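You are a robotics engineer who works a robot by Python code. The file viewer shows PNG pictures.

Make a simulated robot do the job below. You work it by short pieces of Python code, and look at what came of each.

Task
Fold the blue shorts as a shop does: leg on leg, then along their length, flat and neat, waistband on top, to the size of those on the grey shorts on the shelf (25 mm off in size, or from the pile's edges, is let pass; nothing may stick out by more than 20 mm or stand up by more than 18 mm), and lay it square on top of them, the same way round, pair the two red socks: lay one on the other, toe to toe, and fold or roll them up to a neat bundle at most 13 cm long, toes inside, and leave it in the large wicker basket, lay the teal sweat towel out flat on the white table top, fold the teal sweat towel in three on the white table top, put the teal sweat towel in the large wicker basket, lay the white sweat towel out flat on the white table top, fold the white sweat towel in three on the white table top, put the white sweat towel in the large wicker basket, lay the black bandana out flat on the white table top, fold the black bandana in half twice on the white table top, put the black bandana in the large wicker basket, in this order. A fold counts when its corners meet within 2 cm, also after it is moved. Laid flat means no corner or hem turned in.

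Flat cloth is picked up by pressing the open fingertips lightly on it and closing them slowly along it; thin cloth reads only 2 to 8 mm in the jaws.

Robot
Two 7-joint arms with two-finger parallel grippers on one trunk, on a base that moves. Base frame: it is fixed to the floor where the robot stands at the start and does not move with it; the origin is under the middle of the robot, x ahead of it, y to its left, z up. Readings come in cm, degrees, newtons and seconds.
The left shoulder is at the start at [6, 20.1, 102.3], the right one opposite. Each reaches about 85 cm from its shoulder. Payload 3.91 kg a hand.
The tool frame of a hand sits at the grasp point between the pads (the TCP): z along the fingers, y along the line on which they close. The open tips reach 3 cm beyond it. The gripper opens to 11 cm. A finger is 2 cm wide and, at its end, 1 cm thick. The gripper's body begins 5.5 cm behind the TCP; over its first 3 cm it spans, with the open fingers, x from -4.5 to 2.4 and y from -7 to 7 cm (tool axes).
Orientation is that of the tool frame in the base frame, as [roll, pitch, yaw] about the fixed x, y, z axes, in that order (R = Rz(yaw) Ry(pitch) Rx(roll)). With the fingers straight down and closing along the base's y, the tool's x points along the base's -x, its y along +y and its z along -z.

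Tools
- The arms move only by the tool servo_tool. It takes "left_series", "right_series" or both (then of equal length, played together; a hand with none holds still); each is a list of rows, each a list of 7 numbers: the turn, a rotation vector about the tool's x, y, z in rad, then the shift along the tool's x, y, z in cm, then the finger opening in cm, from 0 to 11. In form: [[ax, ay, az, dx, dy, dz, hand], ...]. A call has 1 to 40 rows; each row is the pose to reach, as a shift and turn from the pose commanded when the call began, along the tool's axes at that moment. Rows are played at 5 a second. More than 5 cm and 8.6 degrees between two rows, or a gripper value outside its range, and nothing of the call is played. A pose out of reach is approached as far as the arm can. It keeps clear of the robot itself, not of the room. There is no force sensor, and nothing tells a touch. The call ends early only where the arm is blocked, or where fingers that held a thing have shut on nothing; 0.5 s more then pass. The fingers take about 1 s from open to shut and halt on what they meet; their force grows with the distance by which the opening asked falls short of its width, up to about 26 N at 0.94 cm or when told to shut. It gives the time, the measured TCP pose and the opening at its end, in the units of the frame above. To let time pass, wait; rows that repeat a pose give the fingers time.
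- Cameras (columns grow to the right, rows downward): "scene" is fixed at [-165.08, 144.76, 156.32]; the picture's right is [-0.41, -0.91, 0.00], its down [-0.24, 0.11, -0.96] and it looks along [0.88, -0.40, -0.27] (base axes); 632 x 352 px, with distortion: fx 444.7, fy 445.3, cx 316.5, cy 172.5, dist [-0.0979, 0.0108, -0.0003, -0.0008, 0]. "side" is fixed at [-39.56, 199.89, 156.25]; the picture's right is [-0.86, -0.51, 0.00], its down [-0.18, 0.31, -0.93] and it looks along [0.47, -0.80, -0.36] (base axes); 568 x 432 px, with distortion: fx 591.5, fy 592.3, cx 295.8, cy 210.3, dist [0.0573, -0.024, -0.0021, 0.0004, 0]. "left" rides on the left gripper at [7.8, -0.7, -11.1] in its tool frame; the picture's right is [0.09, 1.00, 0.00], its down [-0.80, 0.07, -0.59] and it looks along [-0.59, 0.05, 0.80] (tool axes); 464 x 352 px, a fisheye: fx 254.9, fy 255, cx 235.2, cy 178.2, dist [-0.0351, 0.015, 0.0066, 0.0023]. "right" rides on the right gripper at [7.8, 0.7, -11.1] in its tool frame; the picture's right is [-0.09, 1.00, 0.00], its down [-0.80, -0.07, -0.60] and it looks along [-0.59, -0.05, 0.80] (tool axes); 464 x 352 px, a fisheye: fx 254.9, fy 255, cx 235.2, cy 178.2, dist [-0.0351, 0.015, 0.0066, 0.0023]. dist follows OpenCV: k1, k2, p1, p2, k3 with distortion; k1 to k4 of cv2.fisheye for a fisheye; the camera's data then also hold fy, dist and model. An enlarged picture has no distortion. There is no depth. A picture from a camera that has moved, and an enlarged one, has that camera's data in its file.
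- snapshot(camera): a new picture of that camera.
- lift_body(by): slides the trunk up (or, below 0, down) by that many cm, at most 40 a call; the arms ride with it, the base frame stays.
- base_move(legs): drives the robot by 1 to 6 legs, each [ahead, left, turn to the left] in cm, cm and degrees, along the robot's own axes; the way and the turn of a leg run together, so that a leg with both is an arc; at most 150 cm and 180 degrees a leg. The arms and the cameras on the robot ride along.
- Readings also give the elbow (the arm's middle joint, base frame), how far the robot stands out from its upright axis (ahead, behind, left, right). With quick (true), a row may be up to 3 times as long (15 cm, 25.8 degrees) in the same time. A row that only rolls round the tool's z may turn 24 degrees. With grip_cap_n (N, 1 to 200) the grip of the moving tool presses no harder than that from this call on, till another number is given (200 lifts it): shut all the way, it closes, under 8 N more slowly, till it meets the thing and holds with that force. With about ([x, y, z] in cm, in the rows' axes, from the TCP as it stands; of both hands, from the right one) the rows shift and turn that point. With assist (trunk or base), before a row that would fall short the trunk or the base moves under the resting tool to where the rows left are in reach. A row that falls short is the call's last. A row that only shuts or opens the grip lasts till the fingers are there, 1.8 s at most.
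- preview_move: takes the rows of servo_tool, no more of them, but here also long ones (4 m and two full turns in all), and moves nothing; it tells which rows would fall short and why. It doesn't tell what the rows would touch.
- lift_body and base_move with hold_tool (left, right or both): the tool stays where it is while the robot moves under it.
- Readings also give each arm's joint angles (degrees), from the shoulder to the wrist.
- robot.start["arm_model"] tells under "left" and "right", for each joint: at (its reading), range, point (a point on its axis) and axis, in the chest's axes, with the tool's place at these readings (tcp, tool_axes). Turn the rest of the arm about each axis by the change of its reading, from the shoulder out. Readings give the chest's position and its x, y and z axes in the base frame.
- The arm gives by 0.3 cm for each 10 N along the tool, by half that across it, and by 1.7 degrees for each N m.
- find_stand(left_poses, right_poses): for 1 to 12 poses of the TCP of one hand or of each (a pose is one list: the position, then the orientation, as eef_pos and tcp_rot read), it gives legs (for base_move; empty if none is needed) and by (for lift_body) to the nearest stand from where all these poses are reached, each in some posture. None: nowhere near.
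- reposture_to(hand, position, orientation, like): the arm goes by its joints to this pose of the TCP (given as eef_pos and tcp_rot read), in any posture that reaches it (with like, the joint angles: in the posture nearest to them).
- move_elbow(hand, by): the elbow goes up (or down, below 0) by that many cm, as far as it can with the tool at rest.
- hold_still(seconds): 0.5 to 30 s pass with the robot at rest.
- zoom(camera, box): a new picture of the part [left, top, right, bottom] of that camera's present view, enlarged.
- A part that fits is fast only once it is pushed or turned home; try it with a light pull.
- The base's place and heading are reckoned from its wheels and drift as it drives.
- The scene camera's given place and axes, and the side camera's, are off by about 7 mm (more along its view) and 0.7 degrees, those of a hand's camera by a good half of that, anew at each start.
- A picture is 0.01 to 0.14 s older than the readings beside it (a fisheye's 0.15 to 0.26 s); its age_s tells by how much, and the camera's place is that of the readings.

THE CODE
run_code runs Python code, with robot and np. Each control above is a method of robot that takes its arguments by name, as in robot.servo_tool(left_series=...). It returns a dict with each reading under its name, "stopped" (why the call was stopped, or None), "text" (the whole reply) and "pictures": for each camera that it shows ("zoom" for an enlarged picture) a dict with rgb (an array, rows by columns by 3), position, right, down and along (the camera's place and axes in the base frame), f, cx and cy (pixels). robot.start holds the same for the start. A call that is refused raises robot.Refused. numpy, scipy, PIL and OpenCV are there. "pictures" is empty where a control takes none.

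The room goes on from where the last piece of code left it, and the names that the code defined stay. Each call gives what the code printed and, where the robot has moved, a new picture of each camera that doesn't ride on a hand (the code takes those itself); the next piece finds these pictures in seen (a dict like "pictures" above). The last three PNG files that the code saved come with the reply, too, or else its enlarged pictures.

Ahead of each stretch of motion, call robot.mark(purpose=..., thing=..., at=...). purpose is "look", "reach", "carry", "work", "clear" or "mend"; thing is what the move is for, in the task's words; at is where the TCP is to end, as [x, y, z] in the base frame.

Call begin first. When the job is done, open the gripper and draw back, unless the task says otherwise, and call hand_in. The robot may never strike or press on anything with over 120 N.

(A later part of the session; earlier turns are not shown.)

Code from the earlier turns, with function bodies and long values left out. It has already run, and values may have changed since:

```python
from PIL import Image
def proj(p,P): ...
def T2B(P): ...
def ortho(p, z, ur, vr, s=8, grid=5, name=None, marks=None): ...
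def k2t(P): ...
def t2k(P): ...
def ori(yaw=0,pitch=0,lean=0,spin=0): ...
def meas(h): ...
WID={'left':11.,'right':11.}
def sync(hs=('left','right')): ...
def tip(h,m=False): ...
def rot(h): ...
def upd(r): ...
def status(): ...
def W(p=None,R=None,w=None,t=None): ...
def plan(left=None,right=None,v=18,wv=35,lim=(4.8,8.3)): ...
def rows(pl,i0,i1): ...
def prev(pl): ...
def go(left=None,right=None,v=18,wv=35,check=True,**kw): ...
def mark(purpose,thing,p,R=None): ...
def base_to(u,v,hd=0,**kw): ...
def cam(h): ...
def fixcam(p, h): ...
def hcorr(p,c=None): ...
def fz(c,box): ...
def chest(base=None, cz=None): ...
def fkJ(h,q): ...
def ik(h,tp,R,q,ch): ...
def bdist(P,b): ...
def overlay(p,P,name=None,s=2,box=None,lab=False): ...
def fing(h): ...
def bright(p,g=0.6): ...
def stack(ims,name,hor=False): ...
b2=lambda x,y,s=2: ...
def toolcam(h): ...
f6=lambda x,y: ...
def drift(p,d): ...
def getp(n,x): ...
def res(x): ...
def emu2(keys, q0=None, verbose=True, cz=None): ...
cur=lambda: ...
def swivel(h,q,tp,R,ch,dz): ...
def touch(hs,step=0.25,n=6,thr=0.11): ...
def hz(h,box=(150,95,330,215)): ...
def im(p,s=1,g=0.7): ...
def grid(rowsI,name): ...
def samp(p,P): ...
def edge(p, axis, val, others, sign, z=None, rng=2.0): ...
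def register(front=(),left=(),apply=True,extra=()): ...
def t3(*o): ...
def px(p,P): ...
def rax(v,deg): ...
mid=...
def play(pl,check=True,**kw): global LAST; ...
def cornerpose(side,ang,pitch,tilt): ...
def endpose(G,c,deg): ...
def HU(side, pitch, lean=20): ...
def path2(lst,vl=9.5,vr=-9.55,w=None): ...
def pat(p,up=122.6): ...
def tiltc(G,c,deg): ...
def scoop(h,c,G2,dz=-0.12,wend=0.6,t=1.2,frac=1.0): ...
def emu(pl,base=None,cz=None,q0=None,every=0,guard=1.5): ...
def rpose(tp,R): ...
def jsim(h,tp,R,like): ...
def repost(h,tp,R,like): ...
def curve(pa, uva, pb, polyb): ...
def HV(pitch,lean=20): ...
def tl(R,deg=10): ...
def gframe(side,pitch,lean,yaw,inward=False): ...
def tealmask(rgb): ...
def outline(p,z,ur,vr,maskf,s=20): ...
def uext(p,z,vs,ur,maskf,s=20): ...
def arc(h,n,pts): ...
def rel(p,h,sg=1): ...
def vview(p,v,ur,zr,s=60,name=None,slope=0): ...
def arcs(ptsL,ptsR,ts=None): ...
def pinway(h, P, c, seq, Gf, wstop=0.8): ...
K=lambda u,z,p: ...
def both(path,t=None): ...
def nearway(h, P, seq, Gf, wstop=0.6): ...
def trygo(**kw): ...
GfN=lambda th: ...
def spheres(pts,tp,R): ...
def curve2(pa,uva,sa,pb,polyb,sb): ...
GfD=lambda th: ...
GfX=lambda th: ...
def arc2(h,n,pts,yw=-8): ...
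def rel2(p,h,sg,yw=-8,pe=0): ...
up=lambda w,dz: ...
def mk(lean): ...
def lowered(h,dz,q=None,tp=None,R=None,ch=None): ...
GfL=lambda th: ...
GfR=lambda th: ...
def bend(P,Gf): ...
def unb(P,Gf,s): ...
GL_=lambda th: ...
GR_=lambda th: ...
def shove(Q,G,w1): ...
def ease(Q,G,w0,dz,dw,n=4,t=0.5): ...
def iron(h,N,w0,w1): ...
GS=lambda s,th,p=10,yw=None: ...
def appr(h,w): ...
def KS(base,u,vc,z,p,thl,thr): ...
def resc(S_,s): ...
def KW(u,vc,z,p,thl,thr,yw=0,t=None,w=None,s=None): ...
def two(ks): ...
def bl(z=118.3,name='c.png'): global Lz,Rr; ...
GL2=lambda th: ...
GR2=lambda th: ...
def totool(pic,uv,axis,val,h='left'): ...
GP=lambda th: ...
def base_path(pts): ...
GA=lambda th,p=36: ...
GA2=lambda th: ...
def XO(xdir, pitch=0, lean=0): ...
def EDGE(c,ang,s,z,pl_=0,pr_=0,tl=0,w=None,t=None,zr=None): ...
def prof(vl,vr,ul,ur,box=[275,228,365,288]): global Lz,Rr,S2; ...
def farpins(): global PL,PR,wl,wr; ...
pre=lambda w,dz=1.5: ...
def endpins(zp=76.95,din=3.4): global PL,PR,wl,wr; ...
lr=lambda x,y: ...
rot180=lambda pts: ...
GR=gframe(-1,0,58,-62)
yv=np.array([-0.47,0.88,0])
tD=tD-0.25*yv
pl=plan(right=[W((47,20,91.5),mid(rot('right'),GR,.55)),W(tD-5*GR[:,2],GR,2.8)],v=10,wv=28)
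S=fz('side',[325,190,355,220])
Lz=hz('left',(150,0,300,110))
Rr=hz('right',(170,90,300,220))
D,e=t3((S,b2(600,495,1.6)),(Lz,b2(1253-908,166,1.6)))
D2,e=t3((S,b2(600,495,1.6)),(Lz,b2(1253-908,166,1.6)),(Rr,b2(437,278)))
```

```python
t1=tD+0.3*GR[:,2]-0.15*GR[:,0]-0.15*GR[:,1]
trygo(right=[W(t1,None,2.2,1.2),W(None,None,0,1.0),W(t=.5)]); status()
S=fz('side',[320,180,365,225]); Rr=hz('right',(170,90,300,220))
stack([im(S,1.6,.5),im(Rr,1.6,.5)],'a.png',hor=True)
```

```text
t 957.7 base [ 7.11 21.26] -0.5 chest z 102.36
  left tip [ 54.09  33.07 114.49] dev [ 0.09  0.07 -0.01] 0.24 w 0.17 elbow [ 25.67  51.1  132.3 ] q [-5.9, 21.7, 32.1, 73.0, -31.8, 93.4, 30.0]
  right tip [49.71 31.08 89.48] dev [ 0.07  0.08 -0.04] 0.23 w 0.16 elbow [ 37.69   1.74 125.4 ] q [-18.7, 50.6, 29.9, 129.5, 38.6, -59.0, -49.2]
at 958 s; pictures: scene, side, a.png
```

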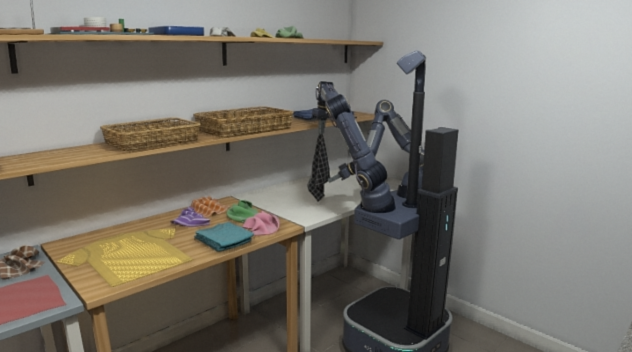

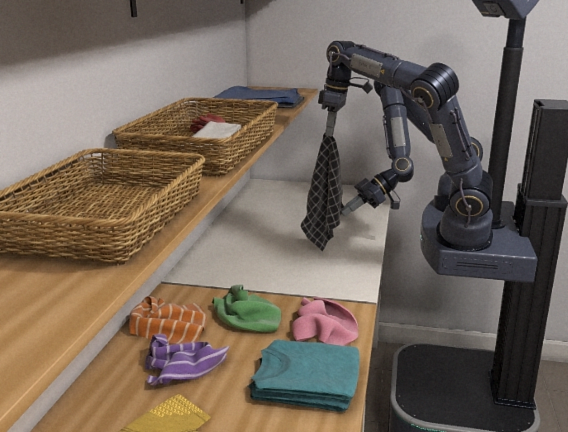

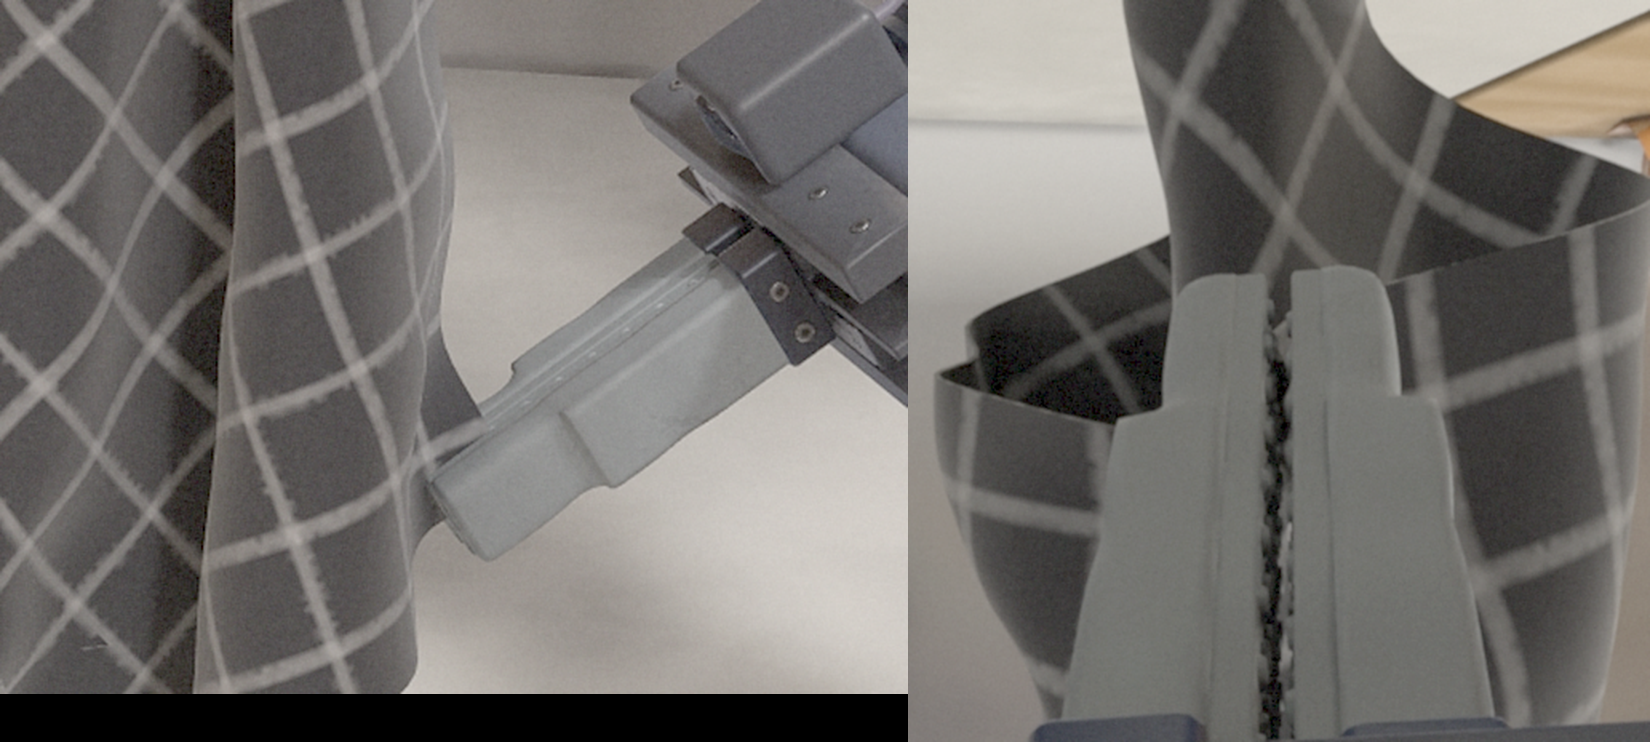

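```python
def spread():
    l=[W((53,33.5,112.5),XO(185,-6,0)),W((51,34.5,110),XO(210,-2,0)),W((48,35,107.5),XO(240,0,0)),W((45,35.3,106),XO(262,0,0))]
    r=[W((48.6,26.5,90.5),gframe(-1,0,56,-48)),W((47.5,17.5,94),gframe(-1,0,46,-22)),W((46,12,100),gframe(-1,0,26,-5)),W((45,10.5,106),gframe(-1,0,6,0))]
    return l,r
l,r=spread(); print([round(float(np.linalg.norm(np.array(a['p'])-b['p'])),1) for a,b in zip(l,r)])
pl=plan(left=l,right=r,v=9,wv=28); emu(pl,every=2,guard=None); print(robot.preview_move(**rows(pl,0,len(pl['right'][0])))['text'])
print([ (j.get('range')) for j in robot.start['arm_model']['right']['joints']] if 'joints' in robot.start['arm_model']['right'] else robot.start['arm_model']['right'])
```

```text
[23.5, 23.6, 24.3, 24.8]
   0 [ 53.87  33.06 114.21] [ -6.  22.  32.  74. -32.  93.  31.] [ 26.  51. 132.] 0.0
   2 [ 53.25  33.38 112.93] [ -6.  21.  31.  76. -31.  92.  38.] [ 25.  51. 132.] 0.0
   4 [ 52.55  33.75 111.82] [ -6.  20.  29.  79. -30.  91.  46.] [ 25.  51. 133.] 0.0
   6 [ 51.88  34.14 110.96] [ -6.  20.  28.  80. -29.  91.  54.] [ 25.  51. 133.] 0.0
   8 [ 51.14  34.46 110.14] [ -6.  19.  26.  82. -27.  91.  62.] [ 24.  51. 133.] 0.0
   10 [ 50.23  34.68 109.24] [ -6.  18.  25.  85. -26.  89.  72.] [ 24.  51. 133.] 0.0
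   12 [ 49.16  34.85 108.33] [ -7.  16.  23.  88. -24.  87.  83.] [ 23.  52. 133.] 0.0
   14 [ 47.96  35.   107.48] [ -7.  15.  22.  91. -23.  85.  93.] [ 22.  52. 133.] 0.0
   16 [ 46.6   35.16 106.71] [ -8.  12.  20.  95. -22.  84. 104.] [ 21.  52. 134.] 0.0
   18 [ 45.28  35.28 106.12] [ -8.  10.  20.  98. -21.  82. 113.] [ 19.  52. 134.] 0.0
left rows 20 q [ -8.  10.  19.  99. -21.  82. 115.] elbow [ 19.  52. 134.] wrist [ 45.  35. 130.] err 0.01 {}
   0 [49.48 30.41 89.62] [-17.  49.  30. 131.  36. -57. -50.] [ 38.   1. 126.] 0.0
   2 [48.81 27.62 90.21] [ -7.  42.  30. 135.  25. -45. -51.] [ 35.  -5. 127.] 0.0
   4 [48.3  24.3  91.14] [  5.  33.  32. 136.  14. -25. -53.] [ 31. -10. 128.] 0.0
   6 [47.94 20.9  92.32] [ 22.  27.  41. 133.   2.  -5. -54.] [ 27. -14. 129.] 0.0
   8 [47.57 17.92 93.74] [ 38.  26.  53. 128.  -3.  14. -58.] [ 25. -18. 128.] 0.0
   10 [47.08 15.51 95.49] [ 40.  22.  56. 122.  -4.  30. -61.] [ 22. -17. 129.] 0.0
   12 [46.53 13.42 97.65] [ 39.  18.  56. 116.  -7.  44. -62.] [ 21. -16. 130.] 0.0
   14 [ 45.99  11.97 100.07] [ 35.  16.  56. 110. -11.  57. -61.] [ 21. -15. 131.] 0.0
   16 [ 45.49  11.04 102.81] [ 28.  15.  55. 105. -18.  69. -55.] [ 21. -14. 132.] 0.0
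   18 [ 45.08  10.55 105.43] [ 20.  16.  55. 100. -24.  79. -50.] [ 22. -13. 132.] 0.0
right rows 20 q [ 19.  16.  55.  99. -25.  81. -49.] elbow [ 22. -13. 132.] wrist [ 45.   8. 129.] err 0.04 {}
arm-arm 8.5
every row is in reach
{'at': [-45.28, 25.65, 4.42, 107.7, -16.62, 63.35, 59.12], 'range': [[-129.0, 129.0], [-84.0, 118.0], [-147.0, 147.0], [2.0, 152.0], [-164.0, 164.0], [-115.0, 115.0], [-172.0, 172.0]], 'point': [[5.9, -14.7, -15.1], [5.88, -20.24, 0.01], [8.96, -20.45, 9.67], [16.14, -20.95, 32.21], [20.71, -13.29, 27.74], [30.44, 3.0, 18.23], [30.44, 3.0, 11.23]], 'axis': [[0.0011, 0.3438, -0.9391], [-0.7108, 0.6608, 0.2411], [0.3035, -0.0212, 0.9526], [-0.7576, 0.601, 0.2547], [0.4583, 0.7676, -0.4481], [-0.8589, 0.5122, -0.0011], [0.0012, -0.0001, -1.0]], 'slides': [False, False, False, False, False, False, False], 'tcp': [30.46, 3.0, -2.27], 'tool_axes': [[-1.0, -0.0012, -0.0012], [-0.0012, 1.0, -0.0001], [0.0012, -0.0001, -1.0]]}
at 958 s; pictures: scene, side
```

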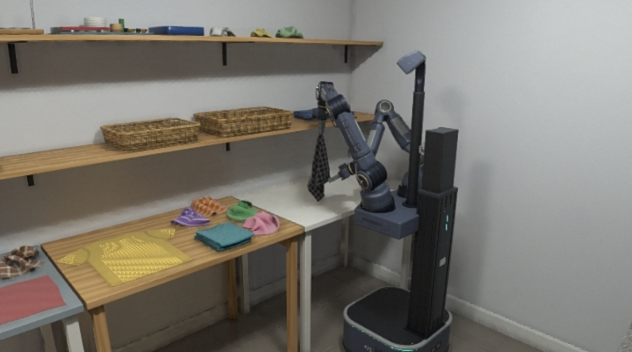

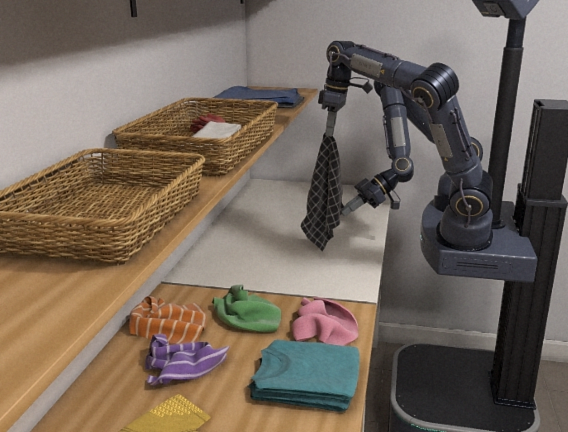

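```python
l=[W((53,33.5,112.5),XO(185,-6,0)),W((50.5,34.5,110.3),XO(210,-2,0)),W((46,35,108),XO(240,0,0)),W((41,35.3,106),XO(265,0,0))]
r=[W((48.6,26.5,90.5),gframe(-1,0,56,-48)),W((47.2,17.5,94),gframe(-1,0,46,-22)),W((44.5,12,100),gframe(-1,0,26,-5)),W((41,10.4,106),gframe(-1,0,8,0))]
pl=plan(left=l,right=r,v=9,wv=28); emu(pl)
tp=lambda h:pl[h][0]+3*pl[h][1][:,:,2]; print(np.linalg.norm(tp('left')-tp('right'),axis=1).round(1))
mark('work','black bandana',r[-1]['p'],r[-1]['R'])
try: play(pl)
except RuntimeError as e: print(e)
status()
S=fz('side',[300,130,400,250]); Sc=fz('scene',[305,120,385,205]); L=cam('left'); R_=cam('right')
stack([im(S,1.6,.55),im(Sc,1.5,.55)],'a.png',hor=True); stack([im(L,2,.55),im(R_,2,.55)],'b.png',hor=True)
```

```text
left rows 20 q [ -8.   4.  21. 106. -19.  81. 120.] elbow [ 16.  53. 134.] wrist [ 41.  35. 129.] err 0.02 {}
right rows 20 q [ 29.   7.  61. 106. -17.  78. -53.] elbow [ 17. -12. 133.] wrist [ 41.   7. 129.] err 0.04 {}
arm-arm 9.1
[25.1 24.5 23.8 23.4 23.2 23.2 23.4 23.6 23.8 23.9 24.  24.2 24.3 24.4 24.4 24.5 24.6 24.8 24.9 24.9]
t 962.2 base [ 7.11 21.26] -0.5 chest z 102.41
  left tip [ 41.12  35.32 105.93] dev [ 0.12  0.02 -0.07] 0.14 w 0.18 elbow [ 15.68  52.86 134.2 ] q [-7.8, 4.2, 21.8, 105.6, -19.1, 81.4, 119.8]
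  right tip [ 41.06  10.49 105.94] dev [ 0.06  0.09 -0.06] 0.39 w 0.16 elbow [ 16.7  -12.08 133.2 ] q [27.8, 7.5, 60.6, 105.8, -16.7, 77.9, -52.5]
at 963 s; pictures: scene, side, a.png, b.png
```

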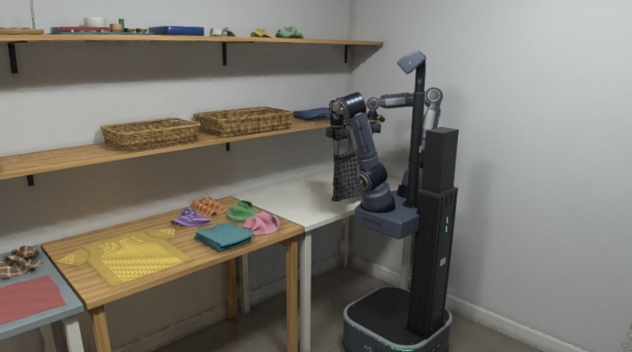

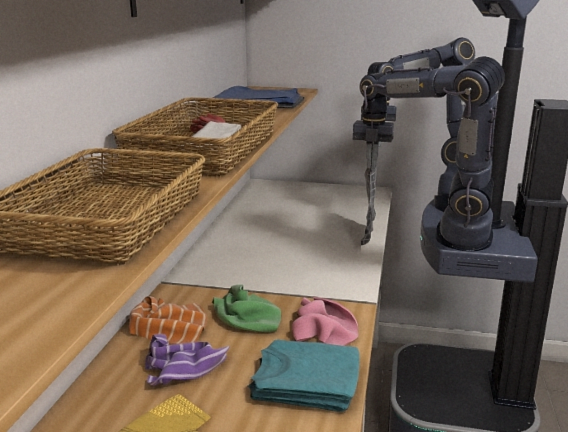

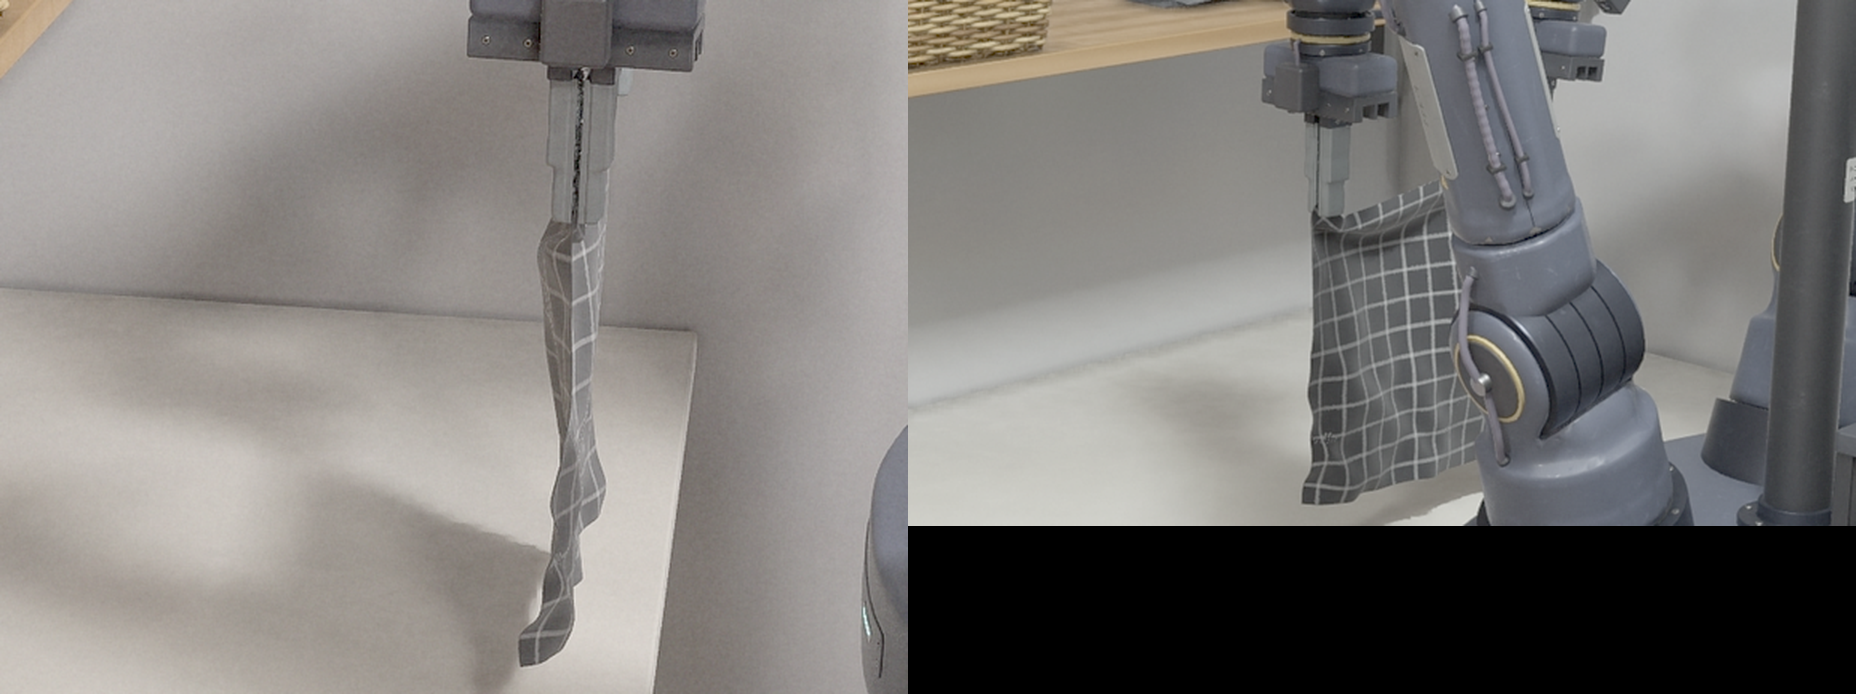

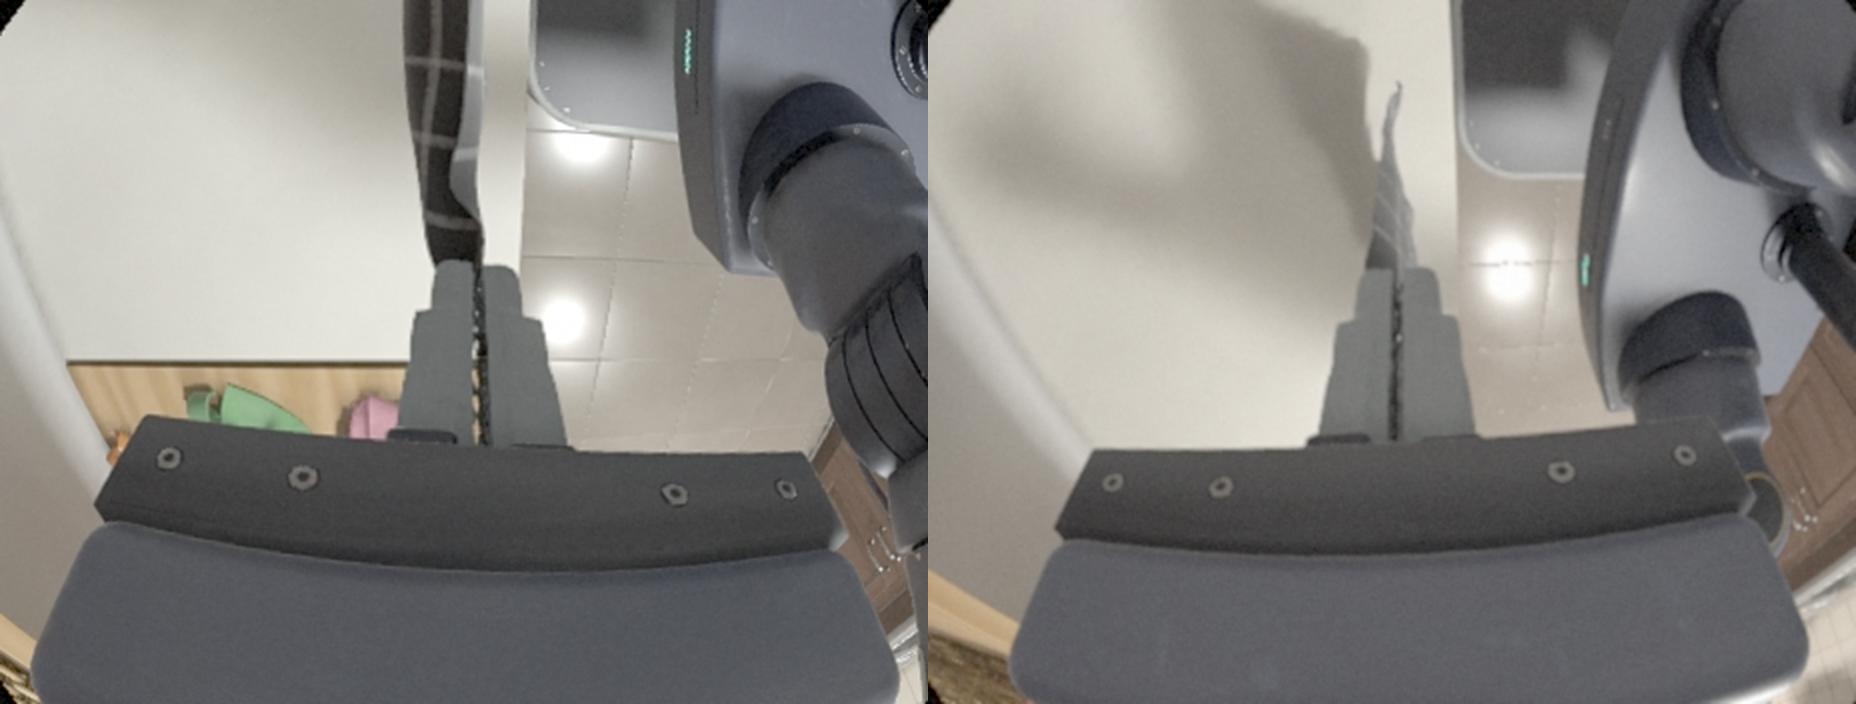

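```python
GLp=lambda p,y=270,ln=0:rax([0,1,0],-p)@XO(y,ln,0)
path=[(40,104,2),(41.5,101.3,5),(46.5,97.3,10),(53.5,91,16),(60.5,84.5,14),(65.5,79.5,2),(68.3,77.5,-12)]
l=[W((u,35.45,z),GLp(p,268+3*i,-4)) for i,(u,z,p) in enumerate(path)]; r=[W((u,10.25,z),gframe(-1,p,6,0)) for u,z,p in path]
pl=plan(left=l,right=r,v=10,wv=28); emu(pl)
mark('work','black bandana',r[-1]['p'],r[-1]['R'])
try: play(pl)
except RuntimeError as e: print(e)
status()
S=fz('side',[265,195,395,285]); L=cam('left'); R_=cam('right')
im(S,2,.6).save('a.png'); stack([im(L,2,.55),im(R_,2,.55)],'b.png',hor=True); ortho(S,76.1,(36,74),(4,42),s=24,grid=2,name='c.png')
```

```text
left rows 24 q [ -1.  75.  14.  41. -35.  84. 125.] elbow [ 46.  44. 111.] wrist [ 74.  34. 100.] err 0.02 {'shelf': 3.4, 'bfront': 6.0, 'bright': 6.1}
right rows 24 q [  7.  78.  38.  42. -49.  85. -66.] elbow [ 46.  -5. 108.] wrist [ 73.   8. 100.] err 0.03 {'shelf': 4.4}
arm-arm 7.8
t 968.2 base [ 7.1  21.26] -0.5 chest z 102.43
  left tip [68.43 35.5  77.5 ] dev [0.13 0.05 0.  ] 0.24 w 0.18 elbow [ 45.77  43.96 111.  ] q [-1.1, 74.8, 14.5, 41.5, -35.8, 83.9, 125.4]
  right tip [68.33 10.3  77.48] dev [ 0.03  0.05 -0.02] 0.28 w 0.16 elbow [ 45.61  -5.   108.3 ] q [6.6, 77.0, 36.4, 43.5, -47.8, 84.1, -65.8]
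at 968 s; pictures: scene, side, a.png, b.png, c.png
```

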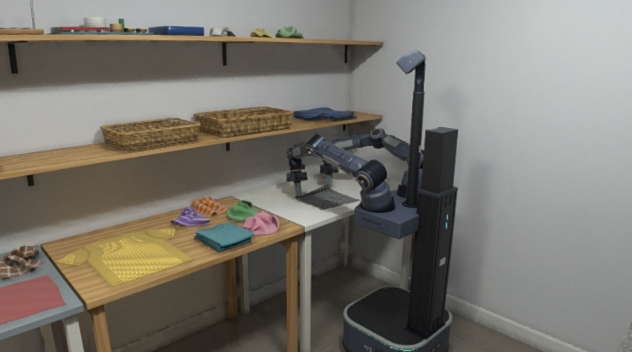

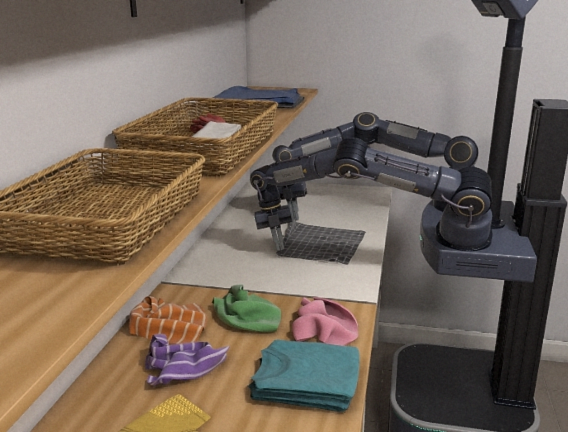

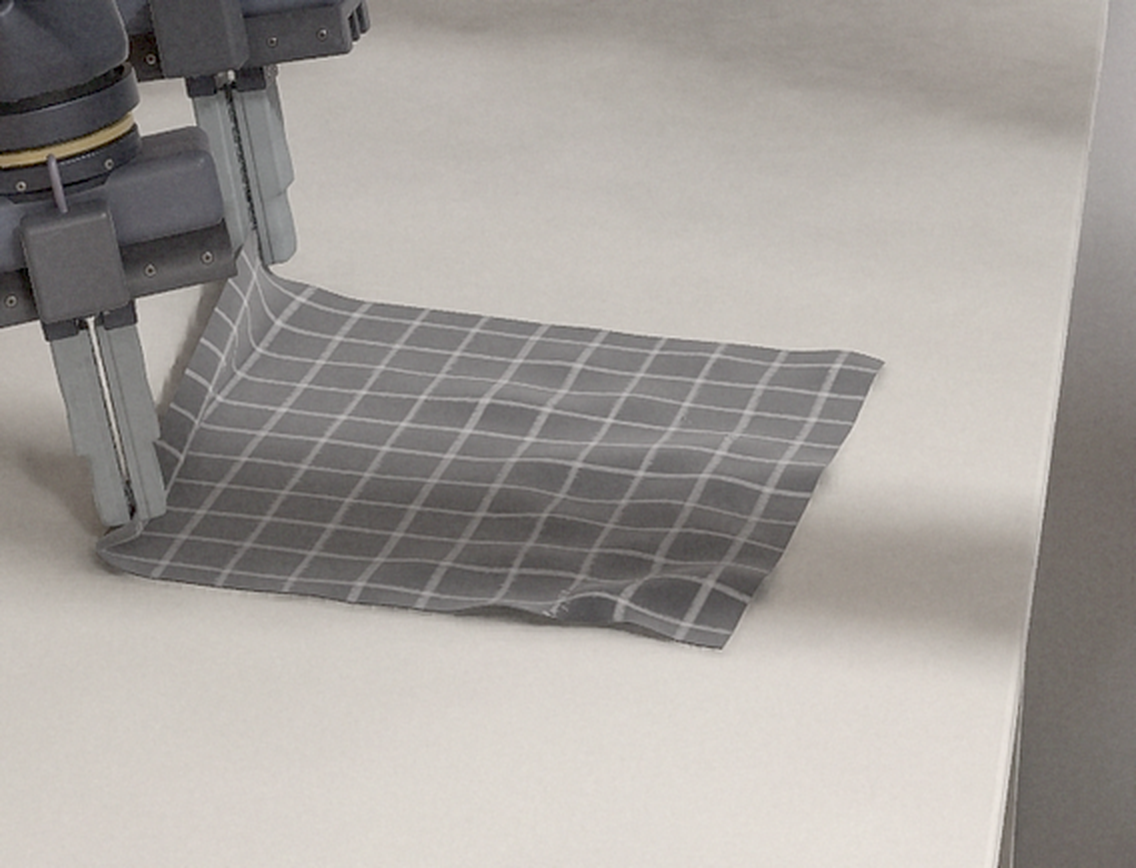

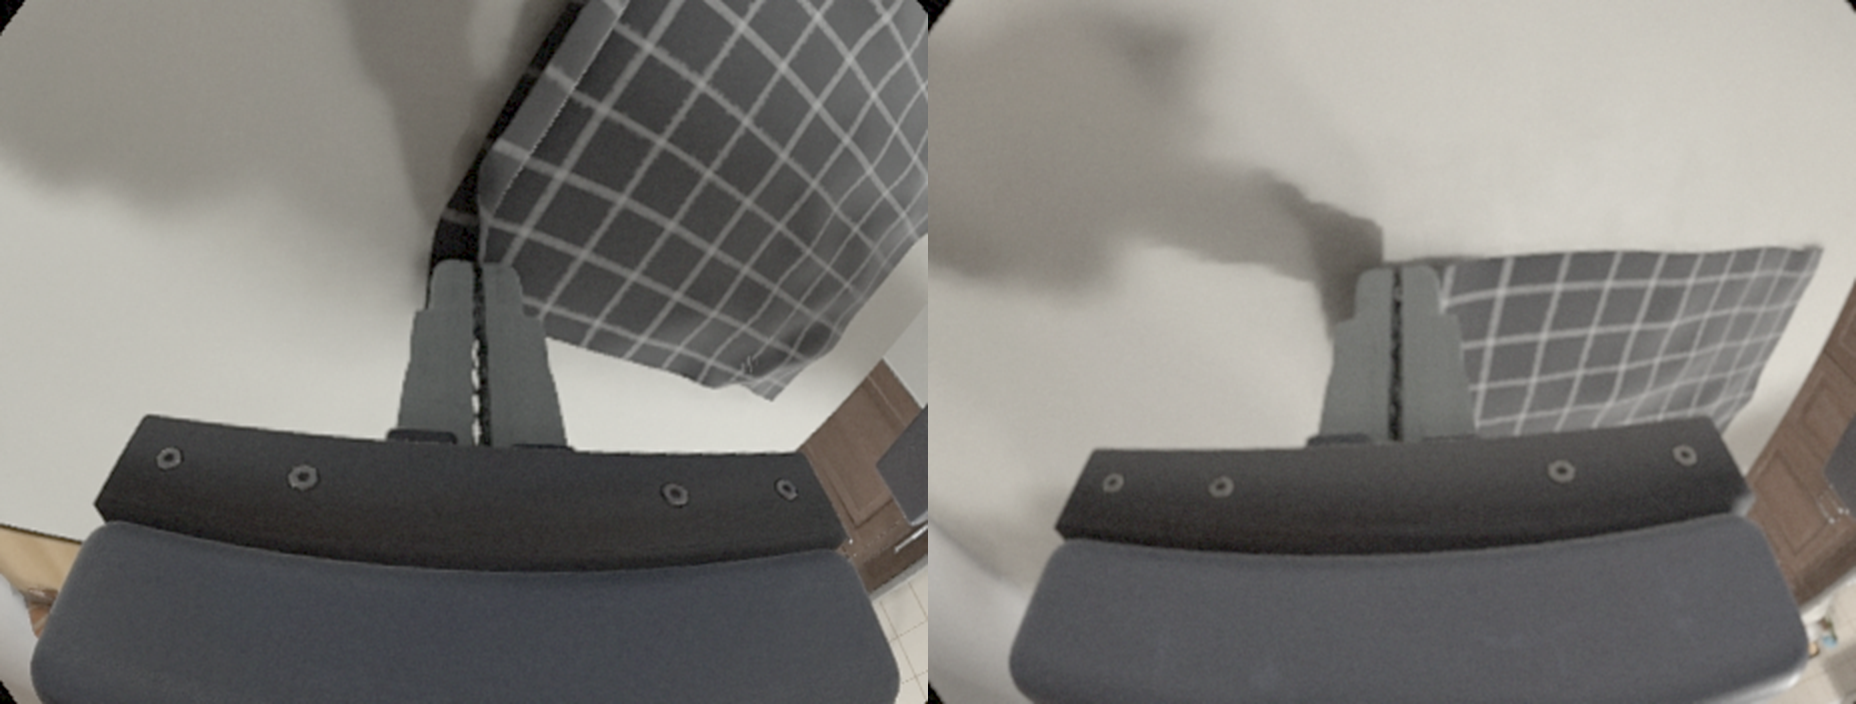

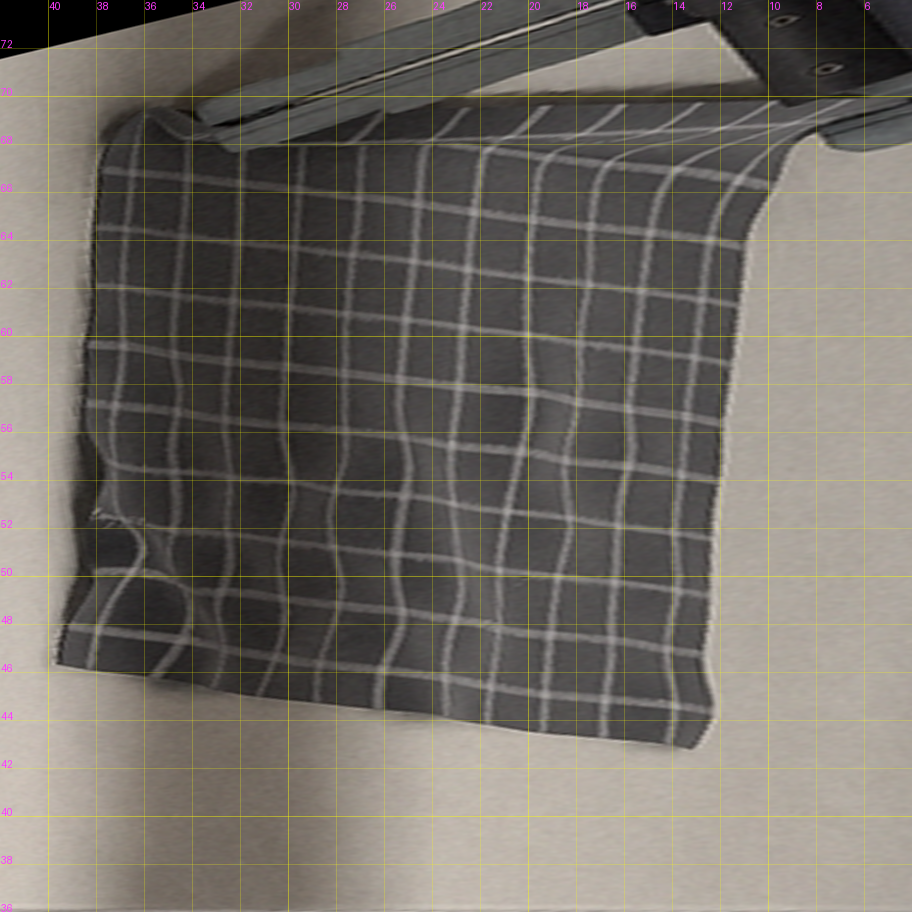

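```python
status(); print(WID)
S2=fz('side',[265,195,395,285]); A=ortho(S2,76.1,(36,80),(2,48),s=18,grid=2)
Lc=cam('left'); Rc=cam('right')
im(S2,1.5,.55).save('a.png'); stack([im(Lc,1.6,.55),im(Rc,1.6,.55)],'b.png',hor=True)
```

```text
t 968.2 base [ 7.1  21.26] -0.5 chest z 102.43
  left tip [68.43 35.5  77.5 ] dev [0.13 0.05 0.  ] 0.24 w 0.18 elbow [ 45.77  43.96 111.  ] q [-1.1, 74.8, 14.5, 41.5, -35.8, 83.9, 125.4]
  right tip [68.33 10.3  77.48] dev [ 0.03  0.05 -0.02] 0.28 w 0.16 elbow [ 45.61  -5.   108.3 ] q [6.6, 77.0, 36.4, 43.5, -47.8, 84.1, -65.8]
{'left': 0.0, 'right': 0.0}
at 968 s; pictures: a.png, b.png
```

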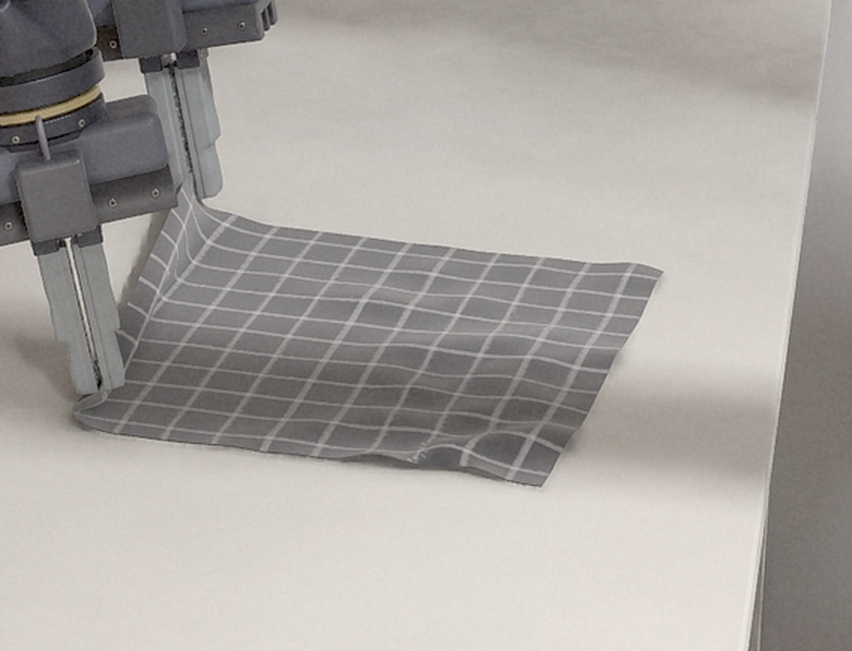

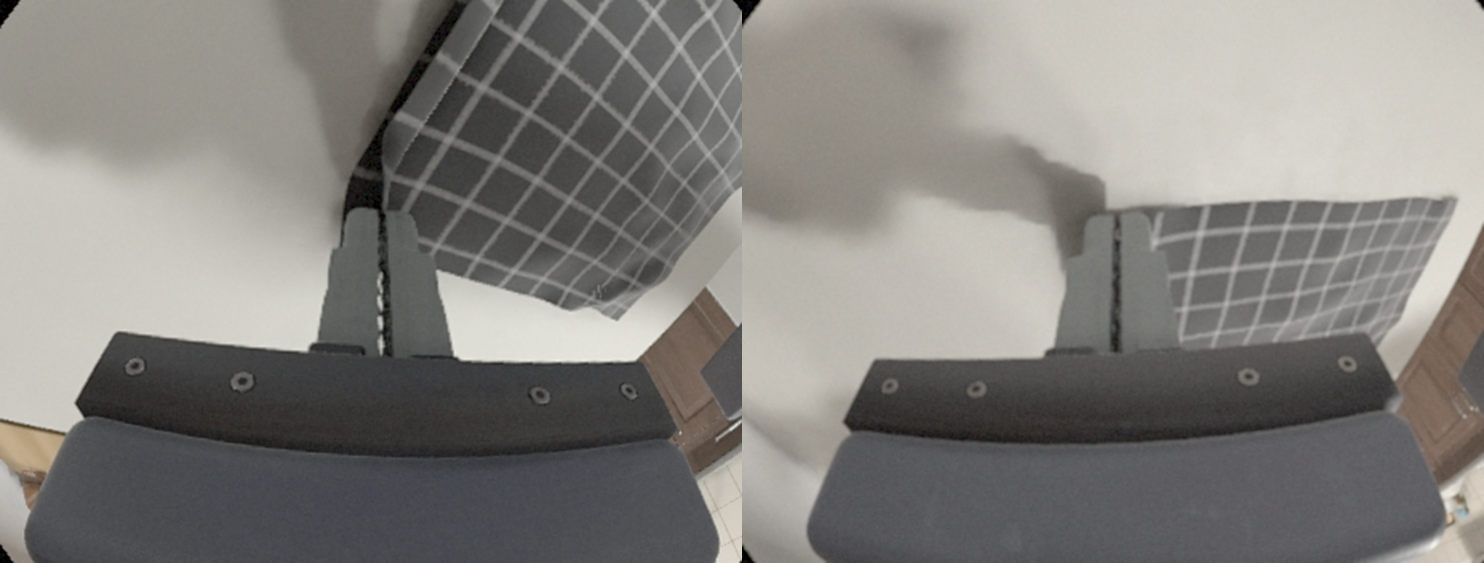

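```python
Z1=fz('side',[268,230,318,268]); Z2=fz('side',[310,240,365,280])
stack([im(Z1,1.3,.55),im(Z2,1.3,.55)],'a.png',hor=True)
Lz=hz('left',(170,0,464,220)); im(Lz,2.2,.55).save('b.png')
A=ortho(S2,76.1,(36,80),(2,48),s=18,grid=2); A=Image.fromarray(bright(dict(rgb=np.array(A)),.6)['rgb']); A.save('c.png')
```

```text
at 968 s; pictures: a.png, b.png, c.png
```

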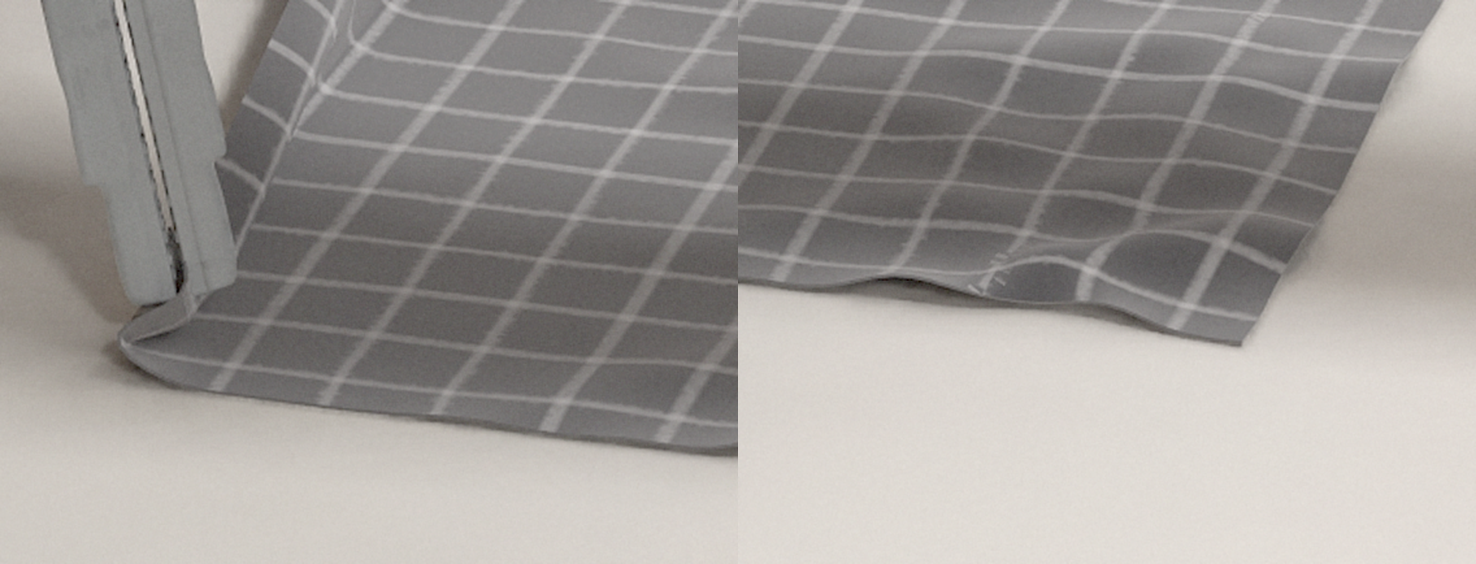

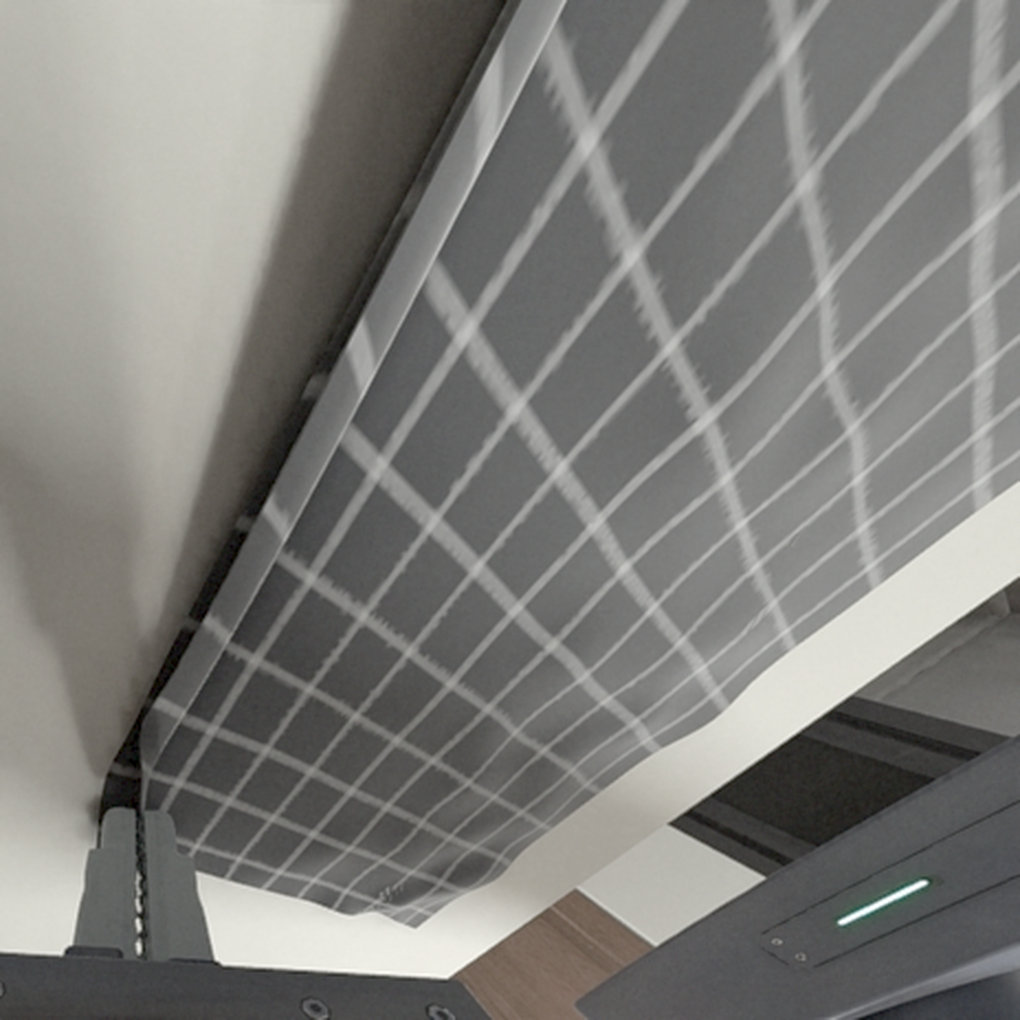

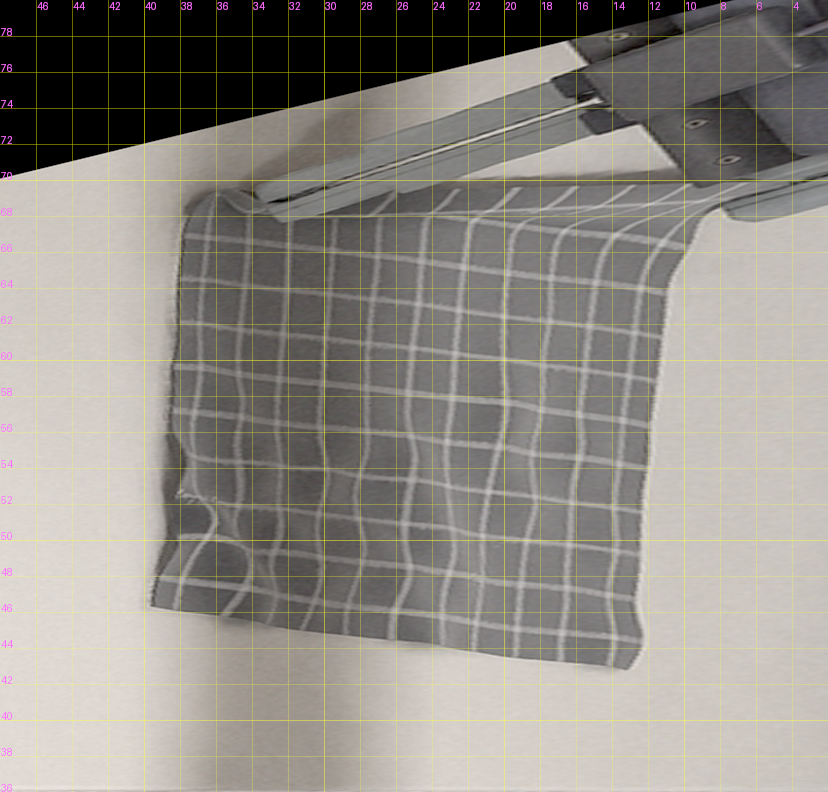

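```python
RL=GLp(-8,273,-2); RR_=gframe(-1,-13,5,-4)
pl=plan(left=[W((70.2,35.9,77.7),mid(rot('left'),RL,.6),t=.7),W((71.6,36.3,77.1),RL,t=.7)],right=[W((68.4,10.8,77.5),mid(rot('right'),RR_,.6),t=.7),W((68.5,11.2,77.1),RR_,t=.7)])
emu(pl)
mark('work','black bandana',(71.6,36.3,77.1),RL)
play(pl); status()
S2=fz('side',[265,195,395,285]); 
Lc=cam('left'); Rc=cam('right')
im(S2,1.5,.55).save('a.png'); stack([im(Lc,1.6,.55),im(Rc,1.6,.55)],'b.png',hor=True)
```

```text
left rows 9 q [  1.  77.  17.  36. -38.  82. 110.] elbow [ 46.  44. 109.] wrist [ 75.  35. 100.] err 0.01 {'shelf': 3.9, 'bfront': 6.5, 'bright': 6.6}
right rows 9 q [  5.  79.  36.  40. -47.  85. -62.] elbow [ 46.  -4. 107.] wrist [ 74.   9. 100.] err 0.0 {'shelf': 5.1, 'table': 7.9}
arm-arm 8.1
t 970.3 base [ 7.1  21.26] -0.5 chest z 102.43
  left tip [71.71 36.33 77.14] dev [0.11 0.03 0.04] 0.1 w 0.18 elbow [ 46.07  44.17 109.6 ] q [0.2, 77.0, 16.1, 35.6, -37.2, 81.6, 109.7]
  right tip [68.53 11.21 77.03] dev [ 0.03  0.01 -0.07] 0.22 w 0.16 elbow [ 45.81  -4.   107.8 ] q [5.3, 78.5, 35.8, 41.3, -47.0, 84.4, -62.2]
at 970 s; pictures: scene, side, a.png, b.png
```

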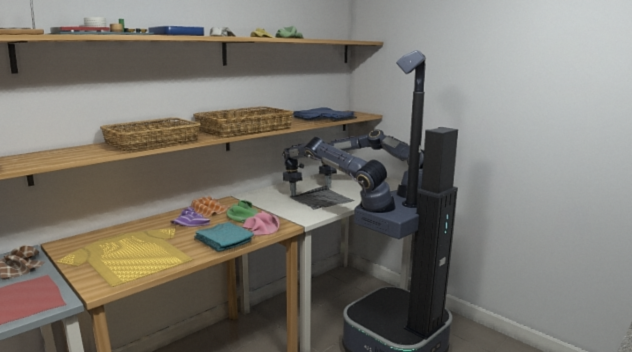

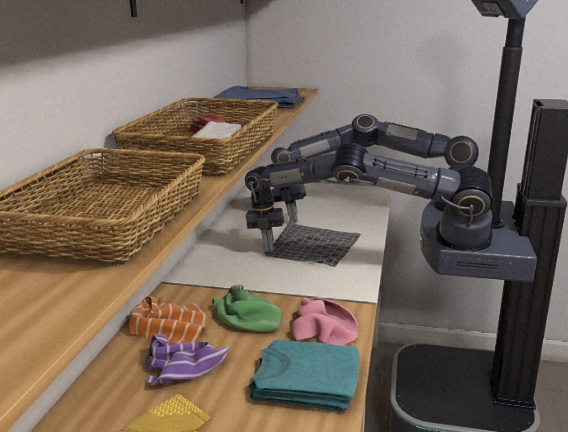

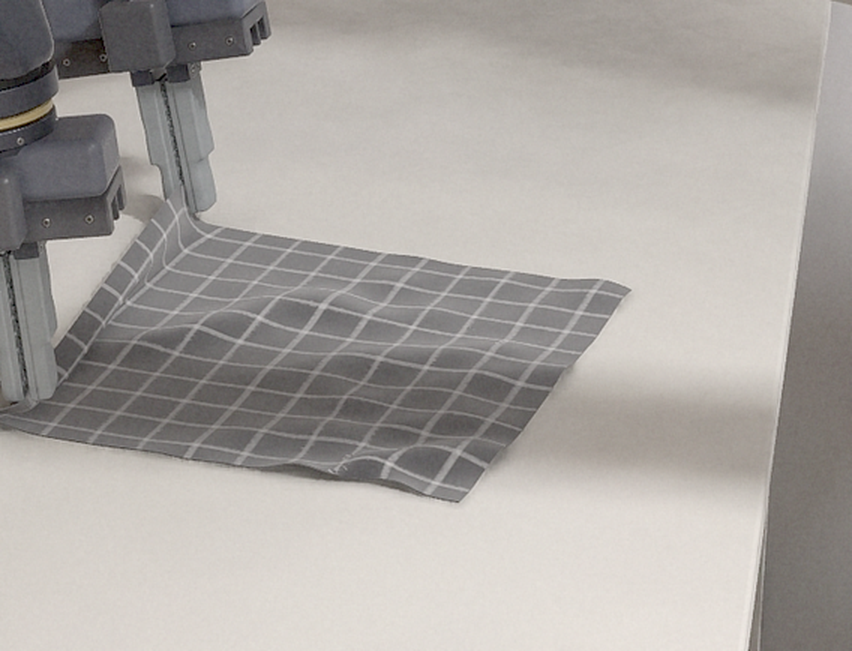

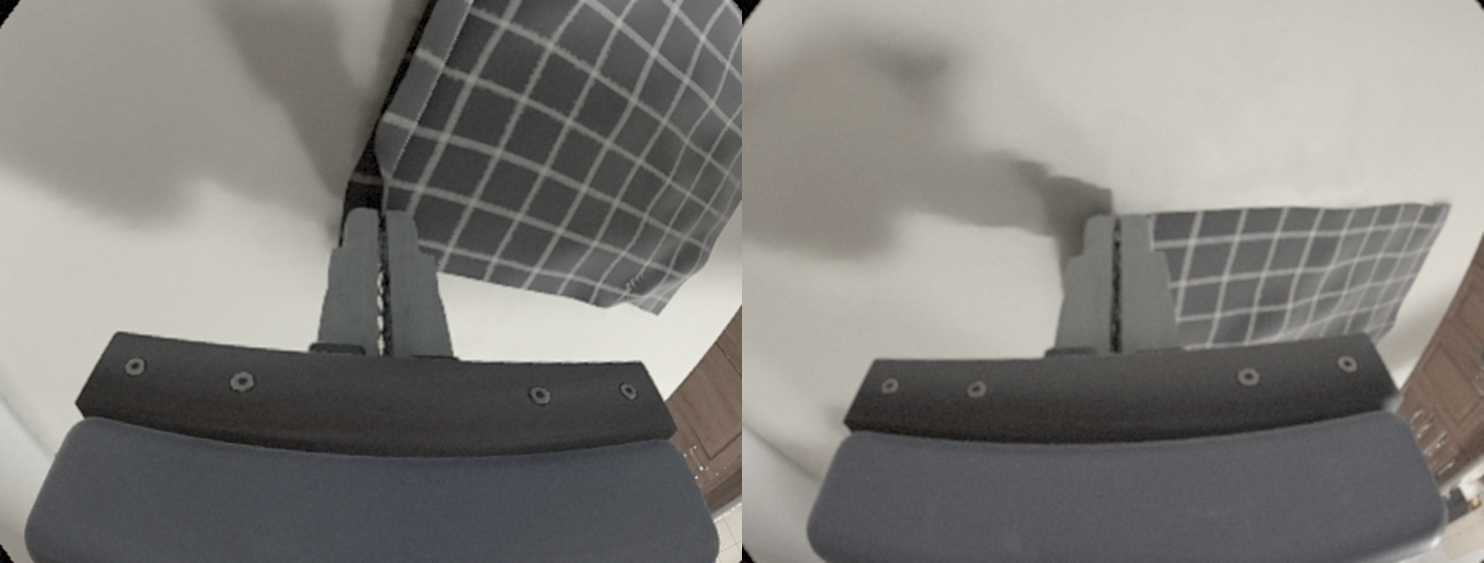

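```python
Z1=fz('side',[255,228,305,266]); Z2=fz('scene',[280,178,350,218])
stack([im(Z1,1.3,.55),im(Z2,1.3,.55)],'a.png',hor=True)
Lz=hz('left',(180,0,380,190)); im(Lz,1.8,.55).save('b.png')
S2=fz('side',[255,195,385,285])
A=ortho(S2,76.1,(36,80),(2,48),s=18,grid=2); A=Image.fromarray(bright(dict(rgb=np.array(A)),.6)['rgb']); A.save('c.png')
```

```text
at 970 s; pictures: a.png, b.png, c.png
```

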